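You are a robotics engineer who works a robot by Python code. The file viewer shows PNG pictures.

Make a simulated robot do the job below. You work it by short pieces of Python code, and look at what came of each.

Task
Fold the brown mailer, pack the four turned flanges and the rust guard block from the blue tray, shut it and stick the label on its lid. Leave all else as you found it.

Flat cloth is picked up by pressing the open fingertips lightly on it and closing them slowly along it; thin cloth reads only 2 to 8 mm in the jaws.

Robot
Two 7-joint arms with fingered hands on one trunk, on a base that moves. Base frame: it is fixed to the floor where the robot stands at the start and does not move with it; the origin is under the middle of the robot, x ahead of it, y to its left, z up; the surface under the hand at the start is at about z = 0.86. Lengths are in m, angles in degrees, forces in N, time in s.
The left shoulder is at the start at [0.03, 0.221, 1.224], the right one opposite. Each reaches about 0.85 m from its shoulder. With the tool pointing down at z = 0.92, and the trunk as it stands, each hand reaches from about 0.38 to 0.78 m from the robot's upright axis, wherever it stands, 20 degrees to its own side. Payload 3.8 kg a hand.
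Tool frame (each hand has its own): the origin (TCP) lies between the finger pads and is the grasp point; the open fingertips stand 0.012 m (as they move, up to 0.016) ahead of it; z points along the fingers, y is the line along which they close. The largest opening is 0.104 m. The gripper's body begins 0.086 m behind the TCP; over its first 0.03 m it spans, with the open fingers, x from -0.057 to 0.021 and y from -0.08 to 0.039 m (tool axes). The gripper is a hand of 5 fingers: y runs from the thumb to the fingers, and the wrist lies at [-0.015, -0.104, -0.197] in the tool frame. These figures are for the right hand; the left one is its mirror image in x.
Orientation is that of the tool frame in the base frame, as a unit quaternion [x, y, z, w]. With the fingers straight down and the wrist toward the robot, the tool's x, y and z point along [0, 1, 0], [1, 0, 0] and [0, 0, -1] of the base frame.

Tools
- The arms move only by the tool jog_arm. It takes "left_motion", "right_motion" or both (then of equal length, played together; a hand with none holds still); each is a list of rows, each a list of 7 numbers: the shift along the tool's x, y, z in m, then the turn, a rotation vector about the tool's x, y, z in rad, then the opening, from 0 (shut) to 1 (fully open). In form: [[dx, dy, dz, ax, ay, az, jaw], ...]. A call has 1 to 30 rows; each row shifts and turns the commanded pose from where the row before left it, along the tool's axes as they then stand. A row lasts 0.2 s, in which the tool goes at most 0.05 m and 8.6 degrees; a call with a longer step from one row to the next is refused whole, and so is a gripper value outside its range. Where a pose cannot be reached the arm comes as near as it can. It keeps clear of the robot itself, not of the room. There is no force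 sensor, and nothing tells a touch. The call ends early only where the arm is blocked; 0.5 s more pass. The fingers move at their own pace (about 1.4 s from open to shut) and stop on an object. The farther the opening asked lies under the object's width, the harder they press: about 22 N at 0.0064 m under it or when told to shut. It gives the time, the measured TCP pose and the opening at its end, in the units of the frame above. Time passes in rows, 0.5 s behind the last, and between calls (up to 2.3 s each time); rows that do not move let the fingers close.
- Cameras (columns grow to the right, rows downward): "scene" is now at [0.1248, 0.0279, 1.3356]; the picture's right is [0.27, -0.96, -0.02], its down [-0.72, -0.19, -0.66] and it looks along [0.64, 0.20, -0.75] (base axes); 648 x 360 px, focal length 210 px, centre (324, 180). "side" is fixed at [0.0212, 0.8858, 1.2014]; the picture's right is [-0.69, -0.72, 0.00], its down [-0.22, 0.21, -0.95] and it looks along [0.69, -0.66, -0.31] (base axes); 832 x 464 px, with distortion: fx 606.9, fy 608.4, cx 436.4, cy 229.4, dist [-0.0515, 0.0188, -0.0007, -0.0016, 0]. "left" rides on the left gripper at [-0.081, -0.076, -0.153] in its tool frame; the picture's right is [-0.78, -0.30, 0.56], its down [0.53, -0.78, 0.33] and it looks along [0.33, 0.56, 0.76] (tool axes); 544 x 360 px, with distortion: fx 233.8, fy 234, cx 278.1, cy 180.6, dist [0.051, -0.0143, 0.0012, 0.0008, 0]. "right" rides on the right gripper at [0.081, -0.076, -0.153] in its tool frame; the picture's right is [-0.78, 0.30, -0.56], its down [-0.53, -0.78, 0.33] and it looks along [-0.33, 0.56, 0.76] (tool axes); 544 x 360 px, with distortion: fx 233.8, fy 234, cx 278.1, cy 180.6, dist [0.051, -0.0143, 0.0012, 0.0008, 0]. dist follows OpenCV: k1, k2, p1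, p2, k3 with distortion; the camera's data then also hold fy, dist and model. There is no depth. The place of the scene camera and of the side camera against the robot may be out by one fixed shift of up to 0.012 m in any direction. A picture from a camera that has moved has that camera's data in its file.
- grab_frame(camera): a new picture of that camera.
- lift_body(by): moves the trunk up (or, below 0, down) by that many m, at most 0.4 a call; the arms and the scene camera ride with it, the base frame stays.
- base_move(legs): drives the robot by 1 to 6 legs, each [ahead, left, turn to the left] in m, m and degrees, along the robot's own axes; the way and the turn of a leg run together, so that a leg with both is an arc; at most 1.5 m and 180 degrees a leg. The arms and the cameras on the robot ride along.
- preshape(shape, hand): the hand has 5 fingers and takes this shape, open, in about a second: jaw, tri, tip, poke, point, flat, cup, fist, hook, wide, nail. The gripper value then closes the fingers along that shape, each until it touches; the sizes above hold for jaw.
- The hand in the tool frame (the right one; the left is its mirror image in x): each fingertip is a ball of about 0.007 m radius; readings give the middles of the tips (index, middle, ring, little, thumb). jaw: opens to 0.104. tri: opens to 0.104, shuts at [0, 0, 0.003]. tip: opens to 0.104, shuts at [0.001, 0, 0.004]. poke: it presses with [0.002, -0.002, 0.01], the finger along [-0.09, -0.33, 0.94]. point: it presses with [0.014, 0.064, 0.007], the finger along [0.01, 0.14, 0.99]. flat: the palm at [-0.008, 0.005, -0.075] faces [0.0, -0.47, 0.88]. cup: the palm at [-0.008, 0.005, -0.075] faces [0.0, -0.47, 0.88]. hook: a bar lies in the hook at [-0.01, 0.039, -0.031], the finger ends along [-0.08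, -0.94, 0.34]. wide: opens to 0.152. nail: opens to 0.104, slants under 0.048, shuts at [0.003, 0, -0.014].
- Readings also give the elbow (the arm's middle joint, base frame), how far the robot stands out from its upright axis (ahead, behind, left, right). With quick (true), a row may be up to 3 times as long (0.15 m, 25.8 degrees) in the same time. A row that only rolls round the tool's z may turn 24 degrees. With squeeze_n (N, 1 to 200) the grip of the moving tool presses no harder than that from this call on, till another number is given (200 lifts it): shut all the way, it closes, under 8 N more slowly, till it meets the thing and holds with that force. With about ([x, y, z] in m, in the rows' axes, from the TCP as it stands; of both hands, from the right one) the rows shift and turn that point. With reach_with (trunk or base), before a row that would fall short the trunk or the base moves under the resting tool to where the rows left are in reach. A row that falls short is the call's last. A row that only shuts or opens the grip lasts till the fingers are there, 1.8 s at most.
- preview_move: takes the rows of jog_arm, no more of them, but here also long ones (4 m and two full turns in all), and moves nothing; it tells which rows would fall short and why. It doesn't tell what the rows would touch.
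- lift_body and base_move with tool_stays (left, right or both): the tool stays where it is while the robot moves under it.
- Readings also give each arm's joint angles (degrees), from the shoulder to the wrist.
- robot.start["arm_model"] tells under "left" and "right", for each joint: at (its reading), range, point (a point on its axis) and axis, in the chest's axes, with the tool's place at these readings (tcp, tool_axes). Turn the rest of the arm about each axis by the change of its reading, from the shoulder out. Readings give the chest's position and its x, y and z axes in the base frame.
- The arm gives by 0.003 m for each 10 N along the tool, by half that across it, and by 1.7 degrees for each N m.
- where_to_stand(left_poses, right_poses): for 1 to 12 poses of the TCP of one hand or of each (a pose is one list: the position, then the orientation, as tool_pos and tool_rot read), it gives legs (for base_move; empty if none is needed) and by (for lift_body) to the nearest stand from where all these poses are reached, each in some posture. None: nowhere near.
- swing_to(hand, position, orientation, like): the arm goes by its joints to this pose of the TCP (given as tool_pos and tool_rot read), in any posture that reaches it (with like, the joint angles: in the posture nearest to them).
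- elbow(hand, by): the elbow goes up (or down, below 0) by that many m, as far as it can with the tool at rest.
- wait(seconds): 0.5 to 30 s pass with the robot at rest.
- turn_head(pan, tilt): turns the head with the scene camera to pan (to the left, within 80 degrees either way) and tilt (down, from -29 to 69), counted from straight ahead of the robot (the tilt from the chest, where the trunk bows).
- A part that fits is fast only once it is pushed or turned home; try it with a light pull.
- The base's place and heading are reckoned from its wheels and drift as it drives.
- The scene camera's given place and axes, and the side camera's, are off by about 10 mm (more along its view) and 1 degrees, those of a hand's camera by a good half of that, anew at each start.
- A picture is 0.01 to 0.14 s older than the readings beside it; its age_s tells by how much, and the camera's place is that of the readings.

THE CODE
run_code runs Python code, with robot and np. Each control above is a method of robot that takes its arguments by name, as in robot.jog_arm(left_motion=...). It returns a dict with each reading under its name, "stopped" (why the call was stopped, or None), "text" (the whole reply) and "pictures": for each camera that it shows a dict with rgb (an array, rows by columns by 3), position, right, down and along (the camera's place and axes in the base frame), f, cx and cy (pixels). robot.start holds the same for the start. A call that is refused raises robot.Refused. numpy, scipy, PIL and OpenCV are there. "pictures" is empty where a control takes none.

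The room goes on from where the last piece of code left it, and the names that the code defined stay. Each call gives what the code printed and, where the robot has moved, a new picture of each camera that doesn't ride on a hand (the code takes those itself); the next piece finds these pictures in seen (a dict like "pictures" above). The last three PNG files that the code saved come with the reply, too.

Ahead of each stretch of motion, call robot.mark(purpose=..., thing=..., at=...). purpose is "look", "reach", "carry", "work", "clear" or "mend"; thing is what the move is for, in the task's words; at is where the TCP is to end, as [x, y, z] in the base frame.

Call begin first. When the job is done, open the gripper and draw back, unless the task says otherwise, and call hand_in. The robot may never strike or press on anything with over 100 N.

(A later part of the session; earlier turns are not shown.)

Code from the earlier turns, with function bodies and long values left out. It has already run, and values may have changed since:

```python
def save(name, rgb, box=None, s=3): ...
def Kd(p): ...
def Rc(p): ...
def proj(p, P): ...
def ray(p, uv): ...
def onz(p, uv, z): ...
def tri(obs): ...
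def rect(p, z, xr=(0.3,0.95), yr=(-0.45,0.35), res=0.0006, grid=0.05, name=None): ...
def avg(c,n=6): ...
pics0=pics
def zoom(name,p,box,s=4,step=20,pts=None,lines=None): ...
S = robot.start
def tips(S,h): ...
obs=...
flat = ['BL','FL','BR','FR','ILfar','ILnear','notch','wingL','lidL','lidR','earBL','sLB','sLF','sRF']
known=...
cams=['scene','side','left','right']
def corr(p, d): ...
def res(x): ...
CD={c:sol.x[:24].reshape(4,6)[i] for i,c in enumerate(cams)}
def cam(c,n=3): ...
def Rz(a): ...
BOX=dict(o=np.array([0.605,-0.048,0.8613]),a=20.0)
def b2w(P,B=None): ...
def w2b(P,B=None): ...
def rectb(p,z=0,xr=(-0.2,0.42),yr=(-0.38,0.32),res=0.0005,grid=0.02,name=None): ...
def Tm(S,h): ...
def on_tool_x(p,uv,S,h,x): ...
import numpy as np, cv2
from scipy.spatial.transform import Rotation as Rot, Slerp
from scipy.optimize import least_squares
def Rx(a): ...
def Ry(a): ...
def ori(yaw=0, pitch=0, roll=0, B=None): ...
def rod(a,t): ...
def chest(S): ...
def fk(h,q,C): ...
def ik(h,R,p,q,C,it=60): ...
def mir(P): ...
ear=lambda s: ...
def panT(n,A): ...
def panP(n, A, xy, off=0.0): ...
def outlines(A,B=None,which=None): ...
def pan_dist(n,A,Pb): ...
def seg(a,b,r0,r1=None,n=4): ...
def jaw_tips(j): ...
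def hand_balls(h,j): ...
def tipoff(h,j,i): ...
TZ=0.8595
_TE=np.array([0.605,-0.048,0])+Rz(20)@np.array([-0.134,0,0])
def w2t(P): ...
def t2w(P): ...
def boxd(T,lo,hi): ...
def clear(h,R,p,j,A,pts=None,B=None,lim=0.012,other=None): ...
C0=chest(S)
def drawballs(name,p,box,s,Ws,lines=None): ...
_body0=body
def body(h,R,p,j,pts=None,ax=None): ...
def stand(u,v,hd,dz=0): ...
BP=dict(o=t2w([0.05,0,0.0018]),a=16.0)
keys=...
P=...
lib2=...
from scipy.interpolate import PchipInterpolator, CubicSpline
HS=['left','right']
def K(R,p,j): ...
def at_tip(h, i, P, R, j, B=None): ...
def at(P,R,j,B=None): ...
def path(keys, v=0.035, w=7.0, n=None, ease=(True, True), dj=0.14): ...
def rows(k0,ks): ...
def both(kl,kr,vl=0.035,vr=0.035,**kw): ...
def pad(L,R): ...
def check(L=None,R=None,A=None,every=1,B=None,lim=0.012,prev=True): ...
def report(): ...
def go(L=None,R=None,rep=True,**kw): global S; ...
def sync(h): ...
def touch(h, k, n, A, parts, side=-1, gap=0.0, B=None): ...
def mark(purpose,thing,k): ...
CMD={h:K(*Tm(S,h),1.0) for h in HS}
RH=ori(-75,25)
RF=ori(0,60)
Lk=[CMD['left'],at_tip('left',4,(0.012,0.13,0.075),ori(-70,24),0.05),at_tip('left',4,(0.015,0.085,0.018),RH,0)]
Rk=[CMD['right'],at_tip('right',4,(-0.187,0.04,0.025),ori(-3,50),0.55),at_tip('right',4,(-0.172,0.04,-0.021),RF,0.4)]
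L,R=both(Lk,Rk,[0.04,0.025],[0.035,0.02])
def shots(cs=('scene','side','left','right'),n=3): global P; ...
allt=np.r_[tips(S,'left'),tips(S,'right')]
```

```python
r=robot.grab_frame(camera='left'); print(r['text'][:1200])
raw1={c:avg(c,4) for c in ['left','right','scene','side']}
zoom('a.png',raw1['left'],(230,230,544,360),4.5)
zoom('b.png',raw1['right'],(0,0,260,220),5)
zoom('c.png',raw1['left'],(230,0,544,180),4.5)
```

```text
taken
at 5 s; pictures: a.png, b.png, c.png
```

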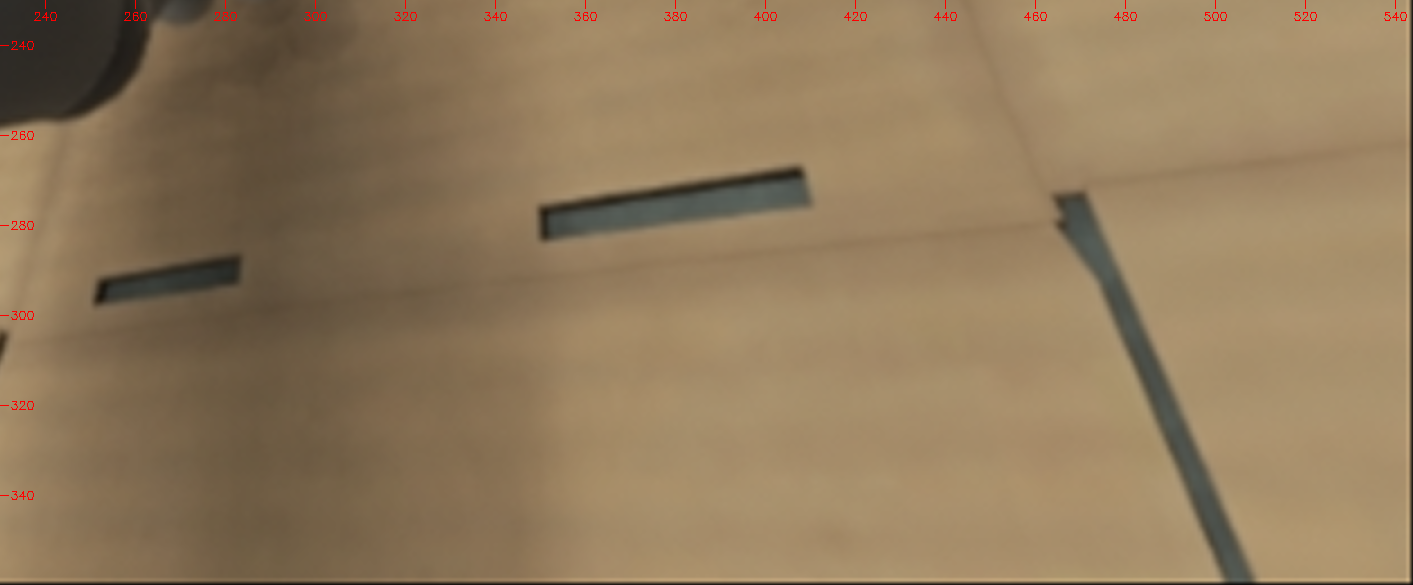

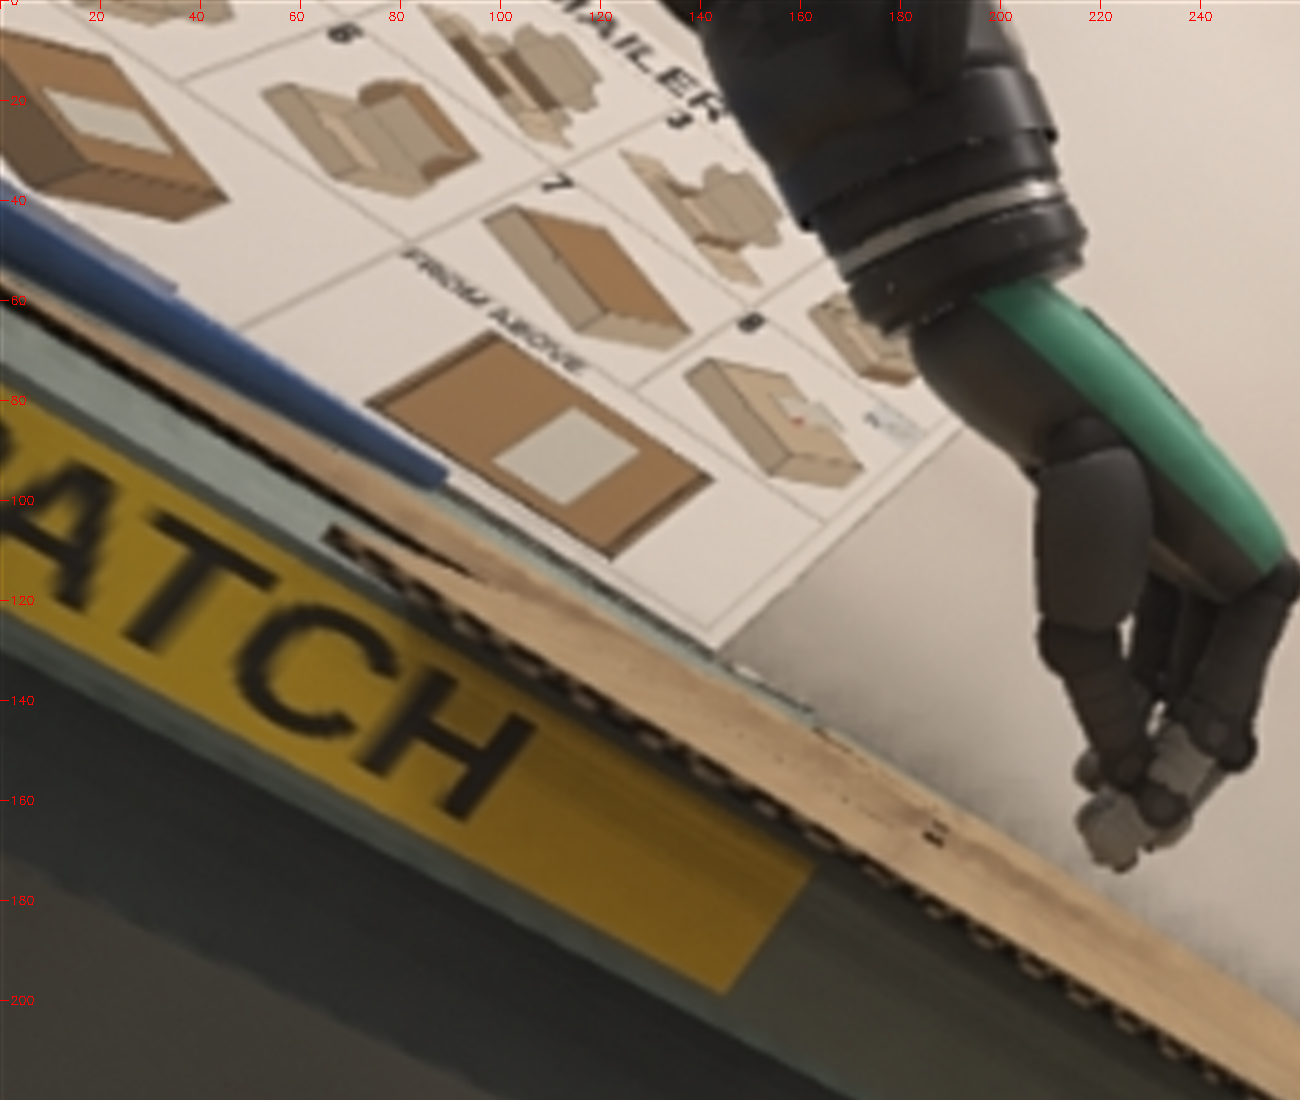

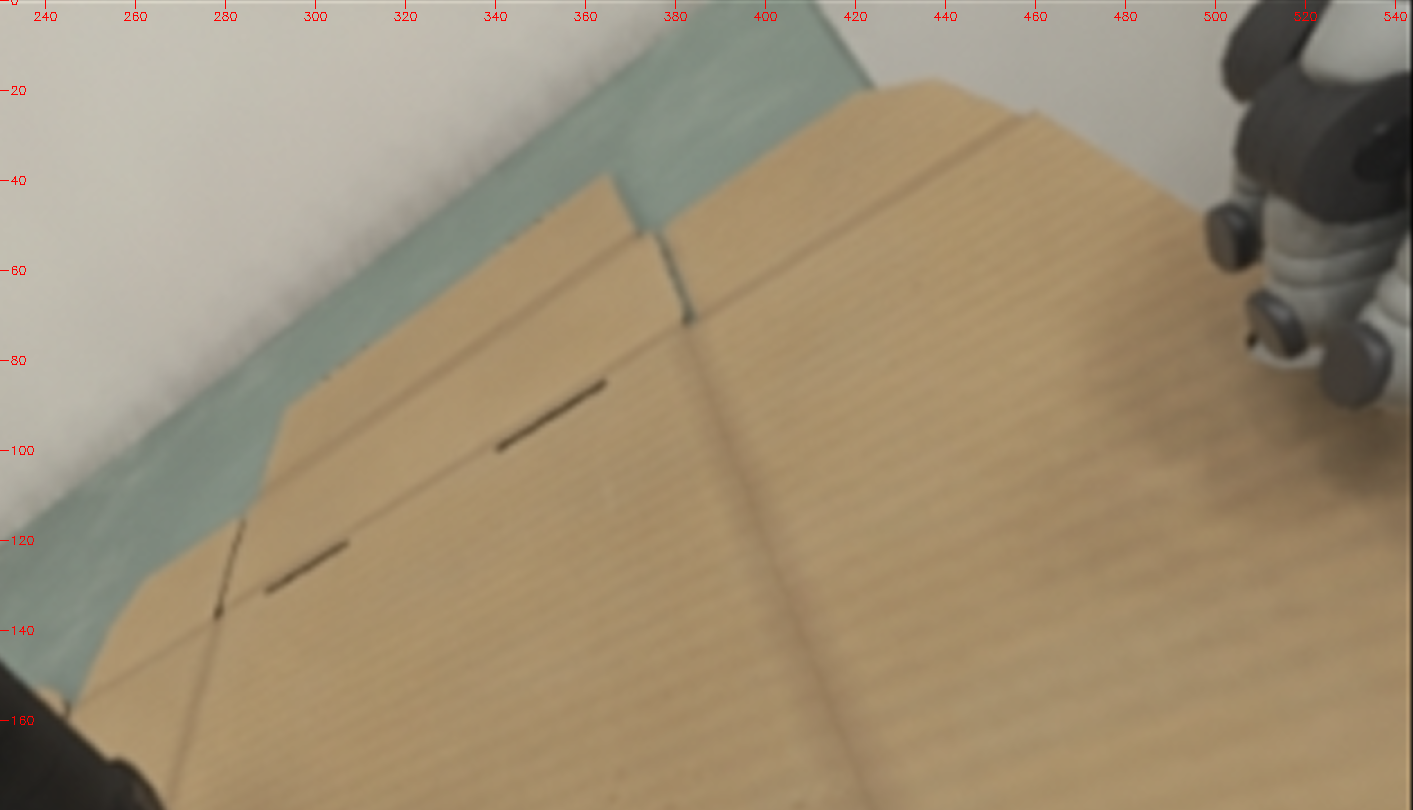

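```python
views={c:(c,pics0[c]) for c in cams}; views['left1']=('left',raw1['left']); views['right1']=('right',raw1['right'])
for n,uv in dict(FL=(467.8,272.9),sLF=(377.2,275.8),sLB=(266.3,292.5),BL=(231,303.6),FR=(382.7,72),BR=(278.2,137.6),sRF=(351.8,92.9)).items(): obs[n]['left1']=uv
obs['cBR']['right1']=(143.6,130)
obs['earFL']=dict(right1=(66,104.8),right=(25.3,228.8),scene=(334.9,216),side=(646.2,280.2)); flat.append('earFL')
TL1,TR1=tips(S,'left'),tips(S,'right')
known+= [('left1',TL1[0],(286.4,220.8),1.2),('right1',TR1[0],(277.6,196.8),1.2),('right1',TR1[1],(293.2,206.8),1.2),('right1',TR1[2],(310.8,213.6),1.2),('right1',TL1[0],(223.6,169.6),1.2),('side',TL1[0],(569.3,231),1),('side',TL1[1],(559.7,230.3),1),('side',TL1[2],(550.7,228),1)]
names=list(obs)
X0=np.array([tri([(views[c][1],uv) for c,uv in obs[n].items()])[0] for n in names])
def res(x):
    D=dict(zip(cams,x[:24].reshape(4,6))); z=x[24]; X=x[25:].reshape(-1,3)
    Pv={v:corr(p,D[c]) for v,(c,p) in views.items()}
    r=[]
    for n,Xi in zip(names,X):
        for c,uv in obs[n].items(): r+=list((proj(Pv[c],Xi)[0]-uv)/(0.9 if c[-1]=='1' else 0.5))
        if n in flat: r.append((Xi[2]-z)/0.0005)
    for c,Xk,uv,s in known: r+=list((proj(Pv[c],Xk)[0]-uv)/s)
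    for i,c in enumerate(cams):
        k=1 if i<2 else 0.55
        r+=list(D[c][:3]/(k*np.array([0.006,0.006,0.014]))); r+=list(D[c][3:]/(k*0.012))
    return np.array(r)
sol=least_squares(res,np.r_[np.concatenate([CD[c] for c in cams]),0.862,X0.ravel()],loss='soft_l1',x_scale=0.01)
CD={c:sol.x[:24].reshape(4,6)[i] for i,c in enumerate(cams)}
print(CD, sol.x[24], np.sqrt(np.mean(sol.fun**2)), np.sqrt(np.linalg.inv(sol.jac.T@sol.jac)[24,24]))
PT=dict(zip(names,sol.x[25:].reshape(-1,3)))
for n in names: print(n,(w2b(PT[n])*1000).round(1))
print(raw1['left']['position'], Tm(S,'left')[1]+Tm(S,'left')[0]@np.array([-0.0817,-0.0771,-0.1549]))
```

```text
{'scene': array([-0.001 ,  0.0012, -0.0203,  0.0002, -0.0026, -0.0095]), 'side': array([-0.0007,  0.0054,  0.0046,  0.0186,  0.0026,  0.0044]), 'left': array([-0.002 ,  0.0025,  0.0091, -0.0111,  0.0017,  0.0051]), 'right': array([-0.0003, -0.0014,  0.0054,  0.0003,  0.0026, -0.0009])} 0.862955674916766 0.4349134699891886 0.0006142199508463276
BL [ 79.5 120.4   1.3]
FL [-82.9 121.    1.6]
BR [  79.3 -120.5    1.7]
FR [ -82.3 -120.4    1.7]
ILfar [ 70.9 278.    1.6]
ILnear [-75.1 278.6   1.8]
notch [-145.6    0.1    1.6]
wingL [277.3 177.    1.6]
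lidL [153.7 112.8   1.7]
lidR [ 153.7 -113.6    1.8]
earBL [134.4 194.4   1.6]
sLB [ 39.5 116.3   1.9]
sLF [-43.9 116.7   1.7]
sRF [ -43.7 -117.5    1.6]
F1 [161.1 411.   14.8]
F2 [ 80.6 379.9  14.5]
F3 [ -0.6 385.6  14.6]
F4 [ 79.6 468.6  14.6]
cTL [491.3 632.7 264.6]
cTR [437.9 219.1 264.6]
cBR [292.8 234.4   3.5]
labNL [103.2 719.8  74.2]
labFL [217.3 733.2  75. ]
labFR [225.  657.1  75. ]
earFL [-137.8  194.7    1.7]
[0.4479 0.0922 0.9945] [0.4473 0.0925 0.9961]
at 5 s; pictures: none, as the robot has not moved
```

```python
BOX['o']=b2w((-0.0015,0.0001,0.0017)); TZ=0.8608; _TE=_TE+Rz(20)@np.array([-0.0015,0,0])
tl=w2b(tips(S,'left')); print(tl*1000, w2b(tips(S,'right'))*1000)
dz=tl[:,2].min()-0.007+0.003
k=CMD['left']; Lk=[k,K(k[0],k[1]-[0,0,dz],0)]
Rk=[CMD['right'],at_tip('right',4,(-0.1445,0.04,-0.022),RF,0.4)]
L,R=both(Lk,Rk,0.006,0.01)
mark('reach','brown mailer: base and front wall',R[-1])
go(L,R)
print(w2b(tips(S,'left'))*1000, w2b(tips(S,'right'))*1000, S['left_fingertips'])
shots(('right','left'))
zoom('c.png',P['right'],(100,60,444,330),3.5,lines=outlines({}))
```

```text
[[10.4358 75.3945 22.4191]
 [28.0694 75.6266 23.3691]
 [42.5775 79.4016 26.5416]
 [57.2115 88.0381 38.3575]
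 [21.3076 67.4731 35.5551]] [[-144.1026   45.8246   24.2699]
 [-143.9809   29.3243   24.111 ]
 [-147.4248   12.9301   27.3822]
 [-156.8998   -2.9551   35.6129]
 [-171.9618   39.8514  -21.6472]]
left box [17.6 77.6  9.7] off cmd (box axes, mm) [-0.4 -1.6  5.7] 0.4 deg w 0.0001 [32.3, 14.7, -24.2, 77.0, 66.0, -49.6, -49.0] elbow [-0.17  0.44  0.13]
right box [-132.    39.2    5.3] off cmd (box axes, mm) [ 0.4 -0.8  1.5] 0.4 deg w 0.0412 [-15.2, 10.9, -20.0, 105.1, 12.1, 13.7, -9.0] elbow [-0.54 -0.02  0.08]
t 6.3 stopped None chest [-0.01, 0.0004, 1.2272] [0.0024, -0.0018, -0.0]
[[11.0635 77.0272  6.3441]
 [29.6065 78.127   8.9762]
 [44.7776 80.5984 11.109 ]
 [59.3489 89.3529 22.9156]
 [22.5759 67.5371 19.9729]] [[-114.5415   44.9844   27.8994]
 [-114.0401   27.8846   28.3553]
 [-118.5571   12.205    29.489 ]
 [-128.0945   -3.6228   37.7581]
 [-143.5208   39.6429  -20.4833]] [[-0.0065, -0.0025, 0.0025], [0.0117, 0.002, 0.0018], [0.027, 0.0043, 0.0006], [0.0434, 0.0051, -0.012], [0.0022, 0.0143, -0.0046]]
at 6 s; pictures: scene, side, c.png
```

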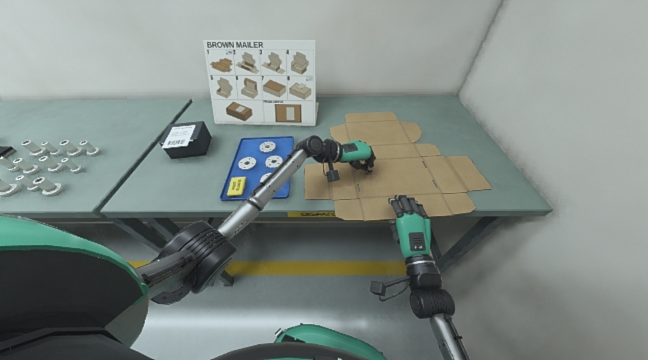

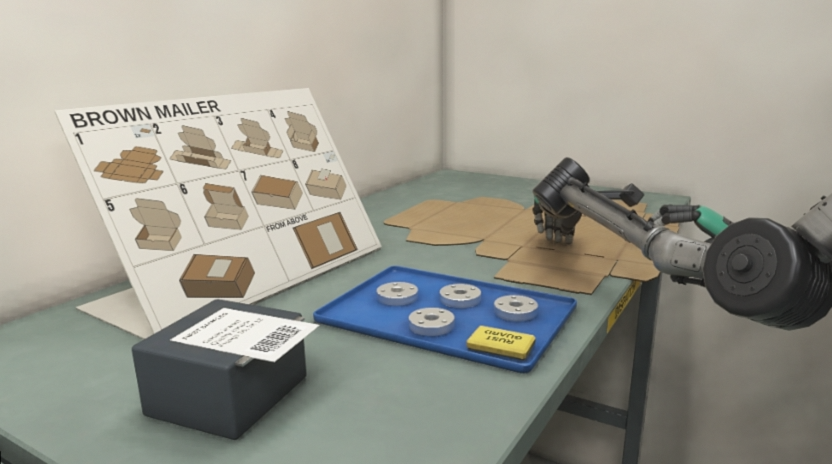

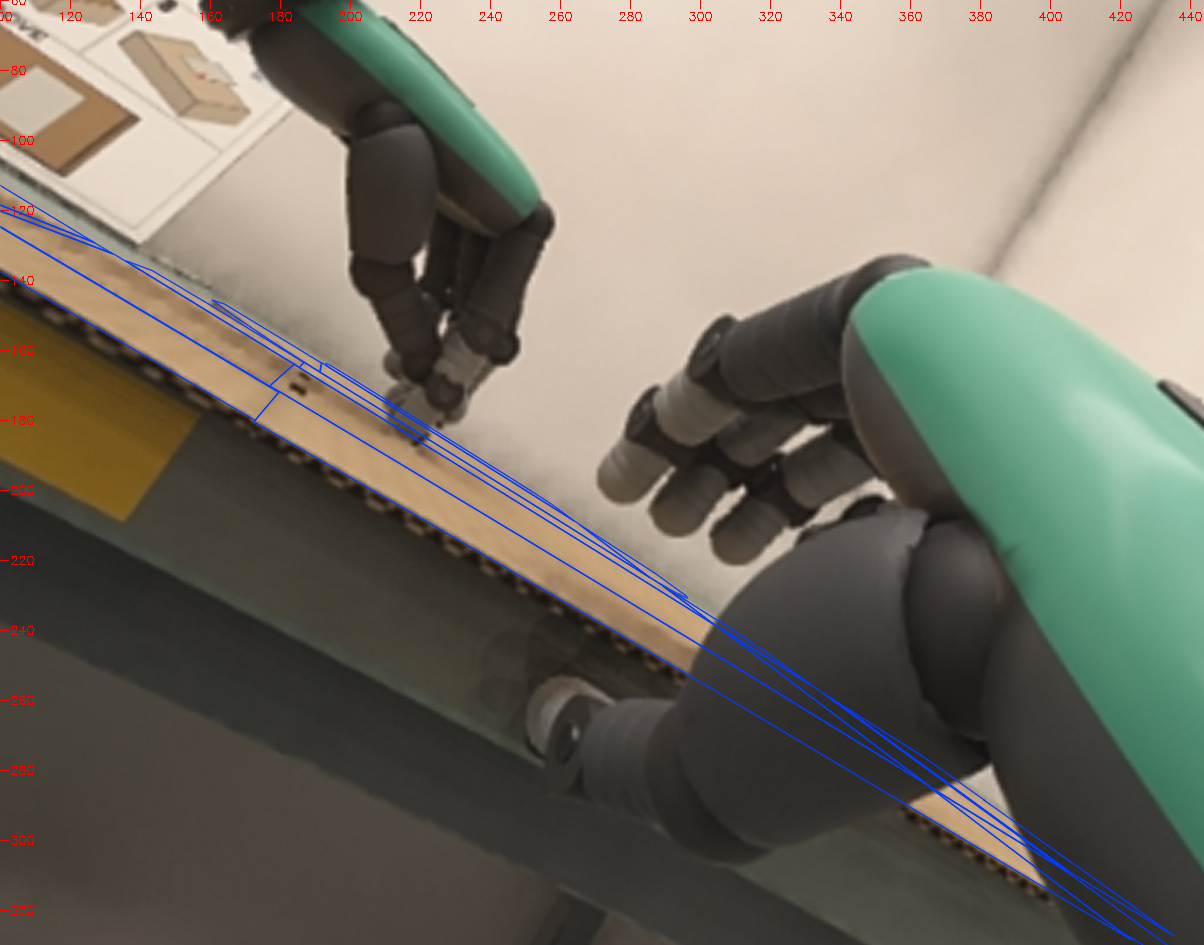

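```python
def front_key(th,j=0.4,r=None,y=40,gap=0):
    ph=np.interp(th,[0,30,60,90,120,140],[60,56,38,17,2,-5]); r=r or np.interp(th,[0,15,60],[64.5,64,56])
    A={'F':th}; k=at_tip('right',4,panP('F',A,(-79.5-r,y),-0.009),ori(0,ph),j)
    return touch('right',k,'F',A,['thumb'],gap=gap)
ths=[0,6,14,24,35,46,57,68,79,89,98,106,113,118,120]
R=[front_key(t) for t in ths]
print(np.abs(rows(CMD['right'],R)).max(0))
check(None,R,[{'F':t} for t in ths],lim=0.008)
```

```text
[0.     0.0131 0.0051 0.1344 0.     0.     0.4   ]
0 l [18. 79.  4.] j0.00   table/thumb_tip -8, base/thumb_tip -8
0 r [-132.   40.    9.] j0.40 [-15.  11. -20. 106.  12.  13.  -9.]  table/thumb_tip 5, F/thumb 0
1 l [18. 79.  4.] j0.00   table/thumb_tip -8, base/thumb_tip -8
1 r [-132.   40.   18.] j0.40 [-16.  11. -19. 108.  12.  10.  -9.]  table/thumb_tip 6, F/thumb 0
2 l [18. 79.  4.] j0.00   table/thumb_tip -8, base/thumb_tip -8
2 r [-132.   40.   28.] j0.40 [-16.  10. -19. 111.  12.   7. -10.]  table/thumb_tip 6, F/thumb 0
3 l [18. 79.  4.] j0.00   table/thumb_tip -8, base/thumb_tip -8
3 r [-127.   40.   40.] j0.40 [-16.   9. -18. 113.  12.   2. -10.]  F/thumb 0
4 l [18. 79.  4.] j0.00   table/thumb_tip -8, base/thumb_tip -8
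4 r [-119.   40.   50.] j0.40 [-15.   7. -17. 116.  12.  -7. -11.]  F/thumb_tip -0
5 l [18. 79.  4.] j0.00   table/thumb_tip -8, base/thumb_tip -8
5 r [-109.   40.   57.] j0.40 [-12.   3. -16. 119.   9. -20. -11.]  F/thumb_tip -0
6 l [18. 79.  4.] j0.00   table/thumb_tip -8, base/thumb_tip -8
6 r [-98.  40.  62.] j0.40 [ -7.   0. -16. 120.   6. -32.  -9.]  F/thumb_tip 0
7 l [18. 79.  4.] j0.00   table/thumb_tip -8, base/thumb_tip -8
7 r [-86.  40.  65.] j0.40 [ -1.  -1. -17. 119.   3. -45.  -6.]  F/thumb_tip -0
8 l [18. 79.  4.] j0.00   table/thumb_tip -8, base/thumb_tip -8
8 r [-74.  40.  66.] j0.40 [  6.  -2. -18. 116.   2. -57.  -2.]  F/thumb_tip -0
9 l [18. 79.  4.] j0.00   table/thumb_tip -8, base/thumb_tip -8
9 r [-63.  40.  66.] j0.40 [ 14.  -1. -19. 111.   2. -66.   0.]  F/thumb_tip 0
10 l [18. 79.  4.] j0.00   table/thumb_tip -8, base/thumb_tip -8, OTHER/index 31
10 r [-54.  40.  65.] j0.40 [ 19.  -1. -21. 107.   3. -71.   3.]  F/thumb_tip -0, OTHER/index_tip 31
11 l [18. 79.  4.] j0.00   table/thumb_tip -8, base/thumb_tip -8, OTHER/index 24
11 r [-45.  40.  62.] j0.40 [ 24.  -0. -22. 102.   4. -75.   4.]  F/thumb_tip -0, OTHER/index_tip 24
12 l [18. 79.  4.] j0.00   table/thumb_tip -8, base/thumb_tip -8, OTHER/index 18
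12 r [-38.  40.  59.] j0.40 [ 28.  -0. -23.  98.   6. -78.   6.]  F/thumb_tip -0, OTHER/index_tip 18
13 l [18. 79.  4.] j0.00   table/thumb_tip -8, base/thumb_tip -8, OTHER/index 13
13 r [-33.  40.  57.] j0.40 [ 31.   0. -24.  95.   8. -79.   7.]  F/thumb_tip -0, OTHER/index_tip 13
14 l [18. 79.  4.] j0.00   table/thumb_tip -8, base/thumb_tip -8, OTHER/index 12
14 r [-31.  40.  55.] j0.40 [ 33.   1. -26.  93.   9. -80.   8.]  F/thumb_tip -0, OTHER/index_tip 12
every row is in reach
right fingertips at the last pose, as now bent (base frame): [[0.585, -0.007, 0.917], [0.591, -0.023, 0.917], [0.597, -0.038, 0.921], [0.603, -0.053, 0.933], [0.535, -0.032, 0.916]]
at 6 s; pictures: scene, side
```

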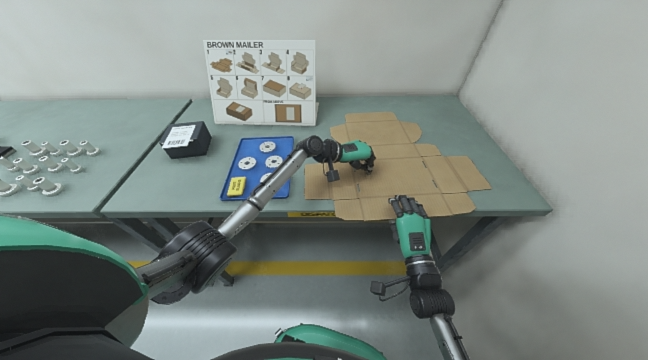

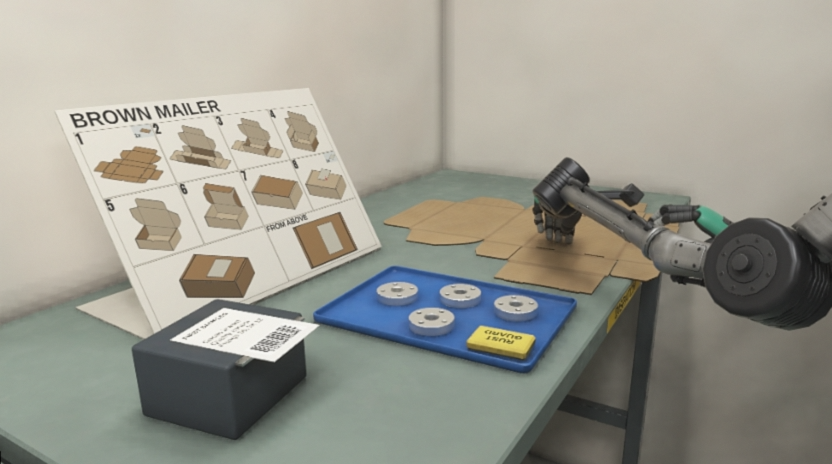

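```python
jf=lambda t: float(np.interp(t,[0,60,100],[0.4,0.4,0.28]))
mark('work','brown mailer: front wall',front_key(120,0.28))
go(None,[front_key(t,jf(t)) for t in [0,6,14,24,35,46]])
def show(A,cs=('scene','left','right'),which=None,boxes=None,n=3):
    shots(cs,n); bx=dict(scene=((270,60,530,250),5),side=((360,40,760,340),3.4),left=((0,0,544,360),2.4),right=((0,0,544,360),2.4)); bx.update(boxes or {})
    for c,f in zip(cs,['a.png','b.png','c.png','d.png']):
        zoom(f,P[c],*bx[c],lines=None if A is None else [np.array([L[i],L[i+1]]) for L in outlines(A,which=which) for i in range(len(L)-1)])
show({'F':46})
```

```text
left box [18.1 76.2 12.6] off cmd (box axes, mm) [ 0.1 -2.9  8.6] 0.7 deg w 0.0001 [32.5, 14.7, -24.1, 77.1, 66.1, -49.6, -48.9] elbow [-0.17  0.44  0.12]
right box [-111.7   39.7   58.5] off cmd (box axes, mm) [-2.9 -0.3  1.4] 0.2 deg w 0.0453 [-12.4, 2.2, -15.8, 119.3, 11.5, -20.4, -13.5] elbow [-0.52  0.01  0.08]
t 8.0 stopped None chest [-0.0105, 0.0002, 1.2274] [0.0024, -0.0018, -0.0]
at 9 s; pictures: scene, side, a.png, b.png, c.png
```

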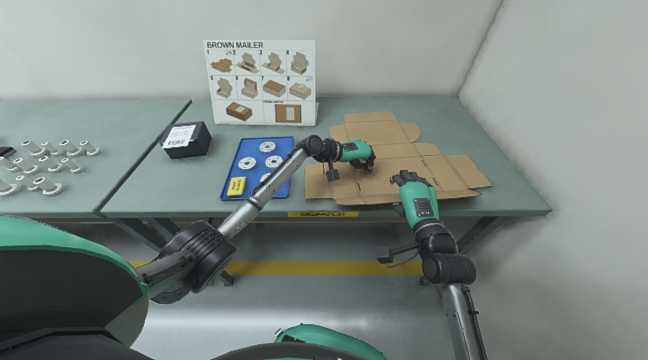

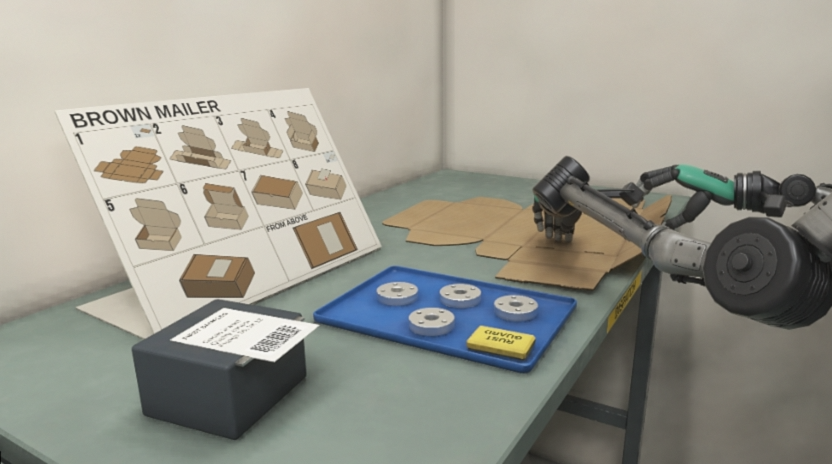

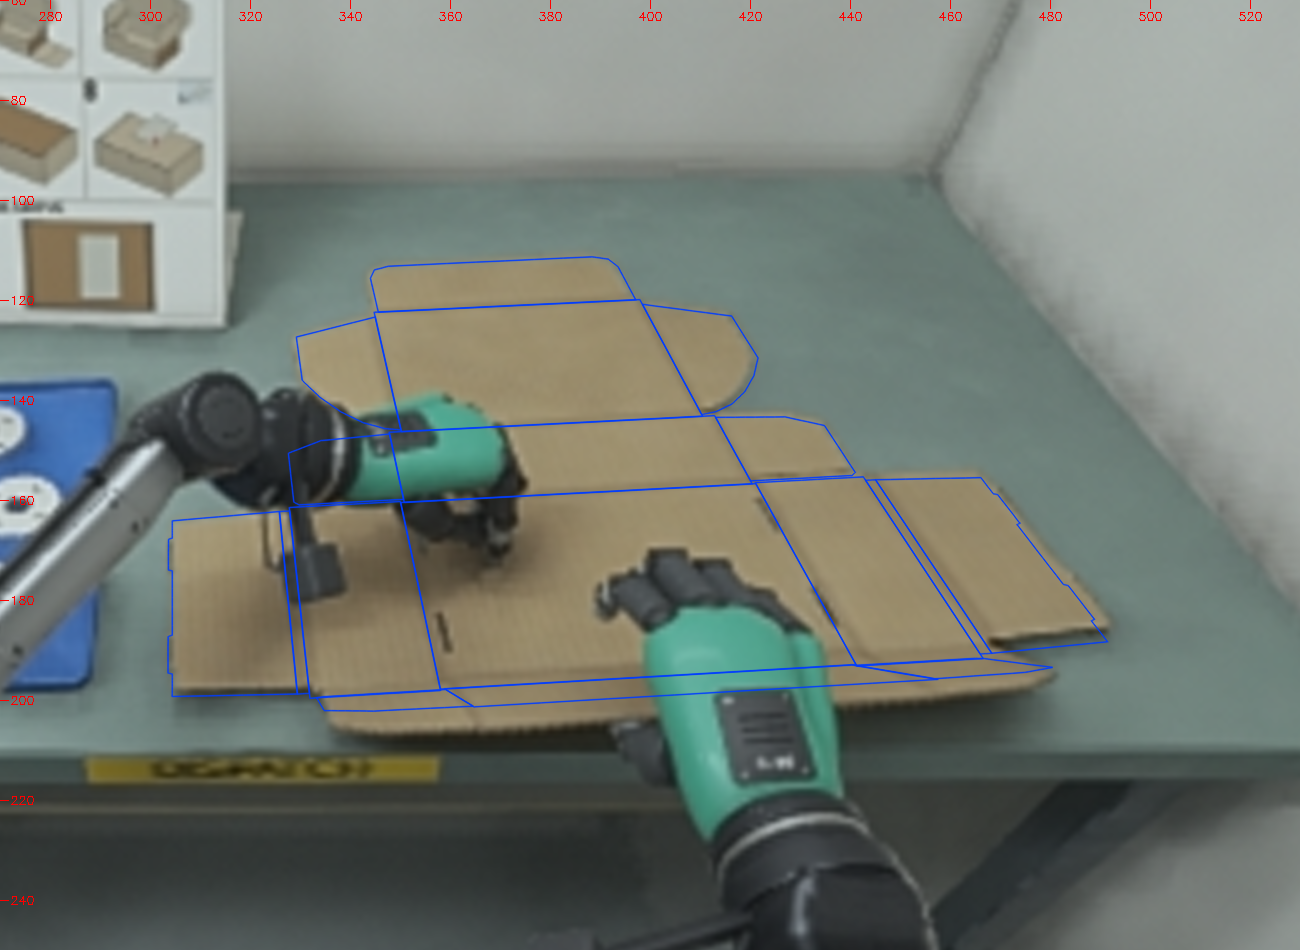

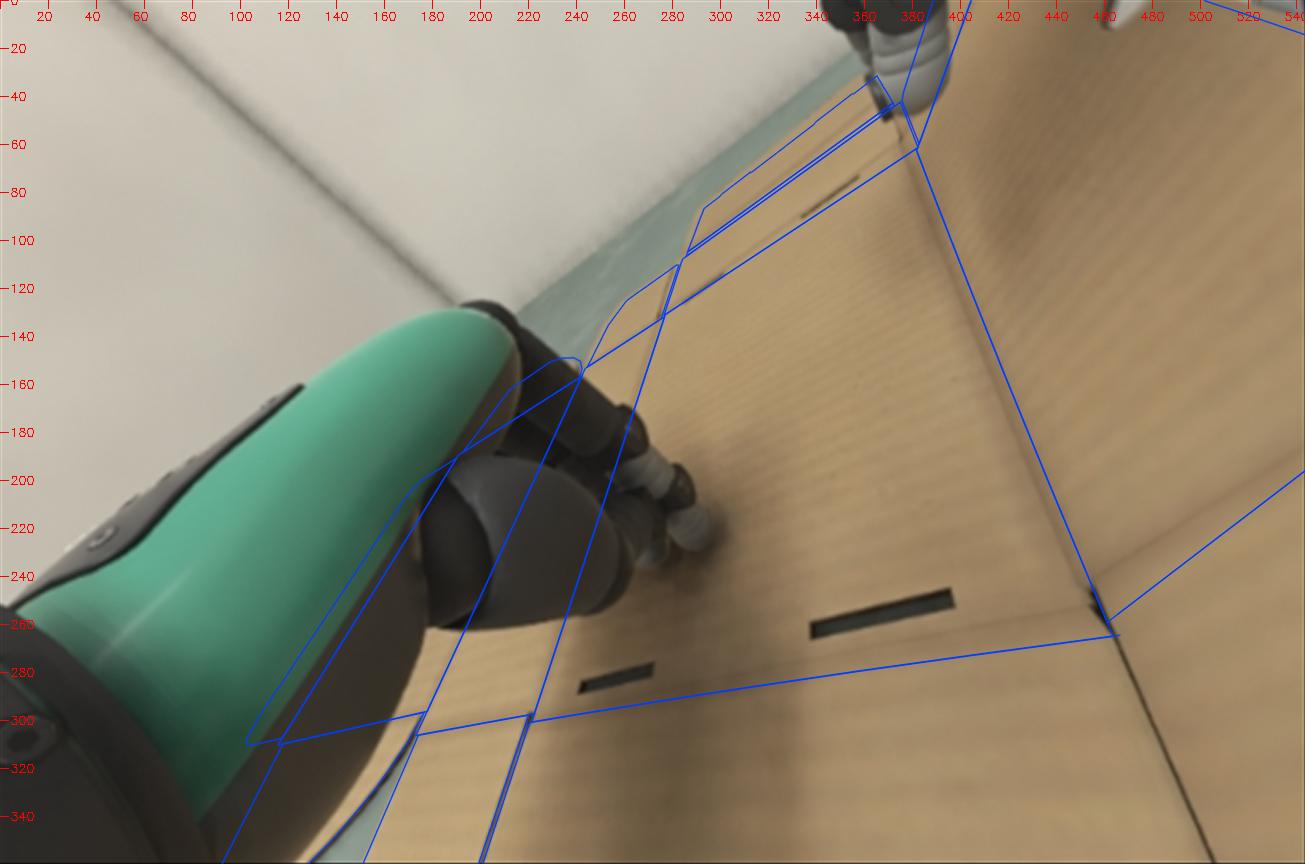

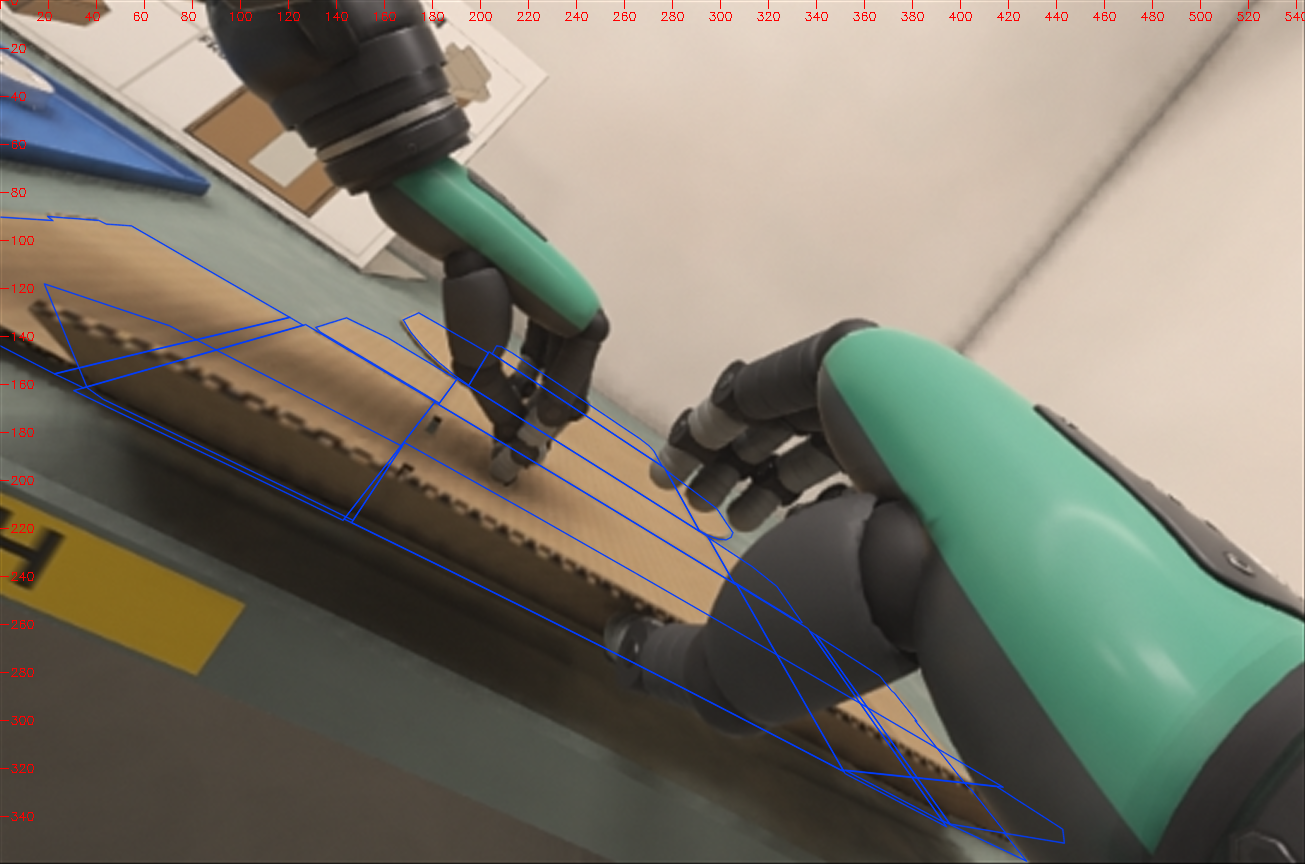

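```python
go(None,[front_key(t,jf(t)) for t in [53,63,73,83,93,102,111,119,124,126]])
print(w2b(tips(S,'right'))*1000)
show({'F':120})
```

```text
left box [18.3 77.3 11.1] off cmd (box axes, mm) [ 0.2 -1.8  7.1] 0.5 deg w 0.0001 [32.4, 14.7, -24.2, 77.0, 66.0, -49.5, -49.1] elbow [-0.17  0.44  0.12]
right box [-33.9  39.1  54.1] off cmd (box axes, mm) [-2.4 -0.9  1.9] 0.3 deg w 0.0301 [38.5, 8.8, -33.5, 91.7, 17.2, -80.0, 16.0] elbow [-0.3  -0.08  0.14]
t 11.4 stopped None chest [-0.0102, 0.0, 1.2271] [0.0024, -0.0018, -0.0]
[[-11.9691  44.7416  49.6096]
 [-12.8337  28.0374  50.2511]
 [-11.5836  12.1252  54.085 ]
 [ -9.1931  -4.7135  65.5098]
 [-59.9488  39.1425  51.6324]]
at 12 s; pictures: scene, side, a.png, b.png, c.png
```

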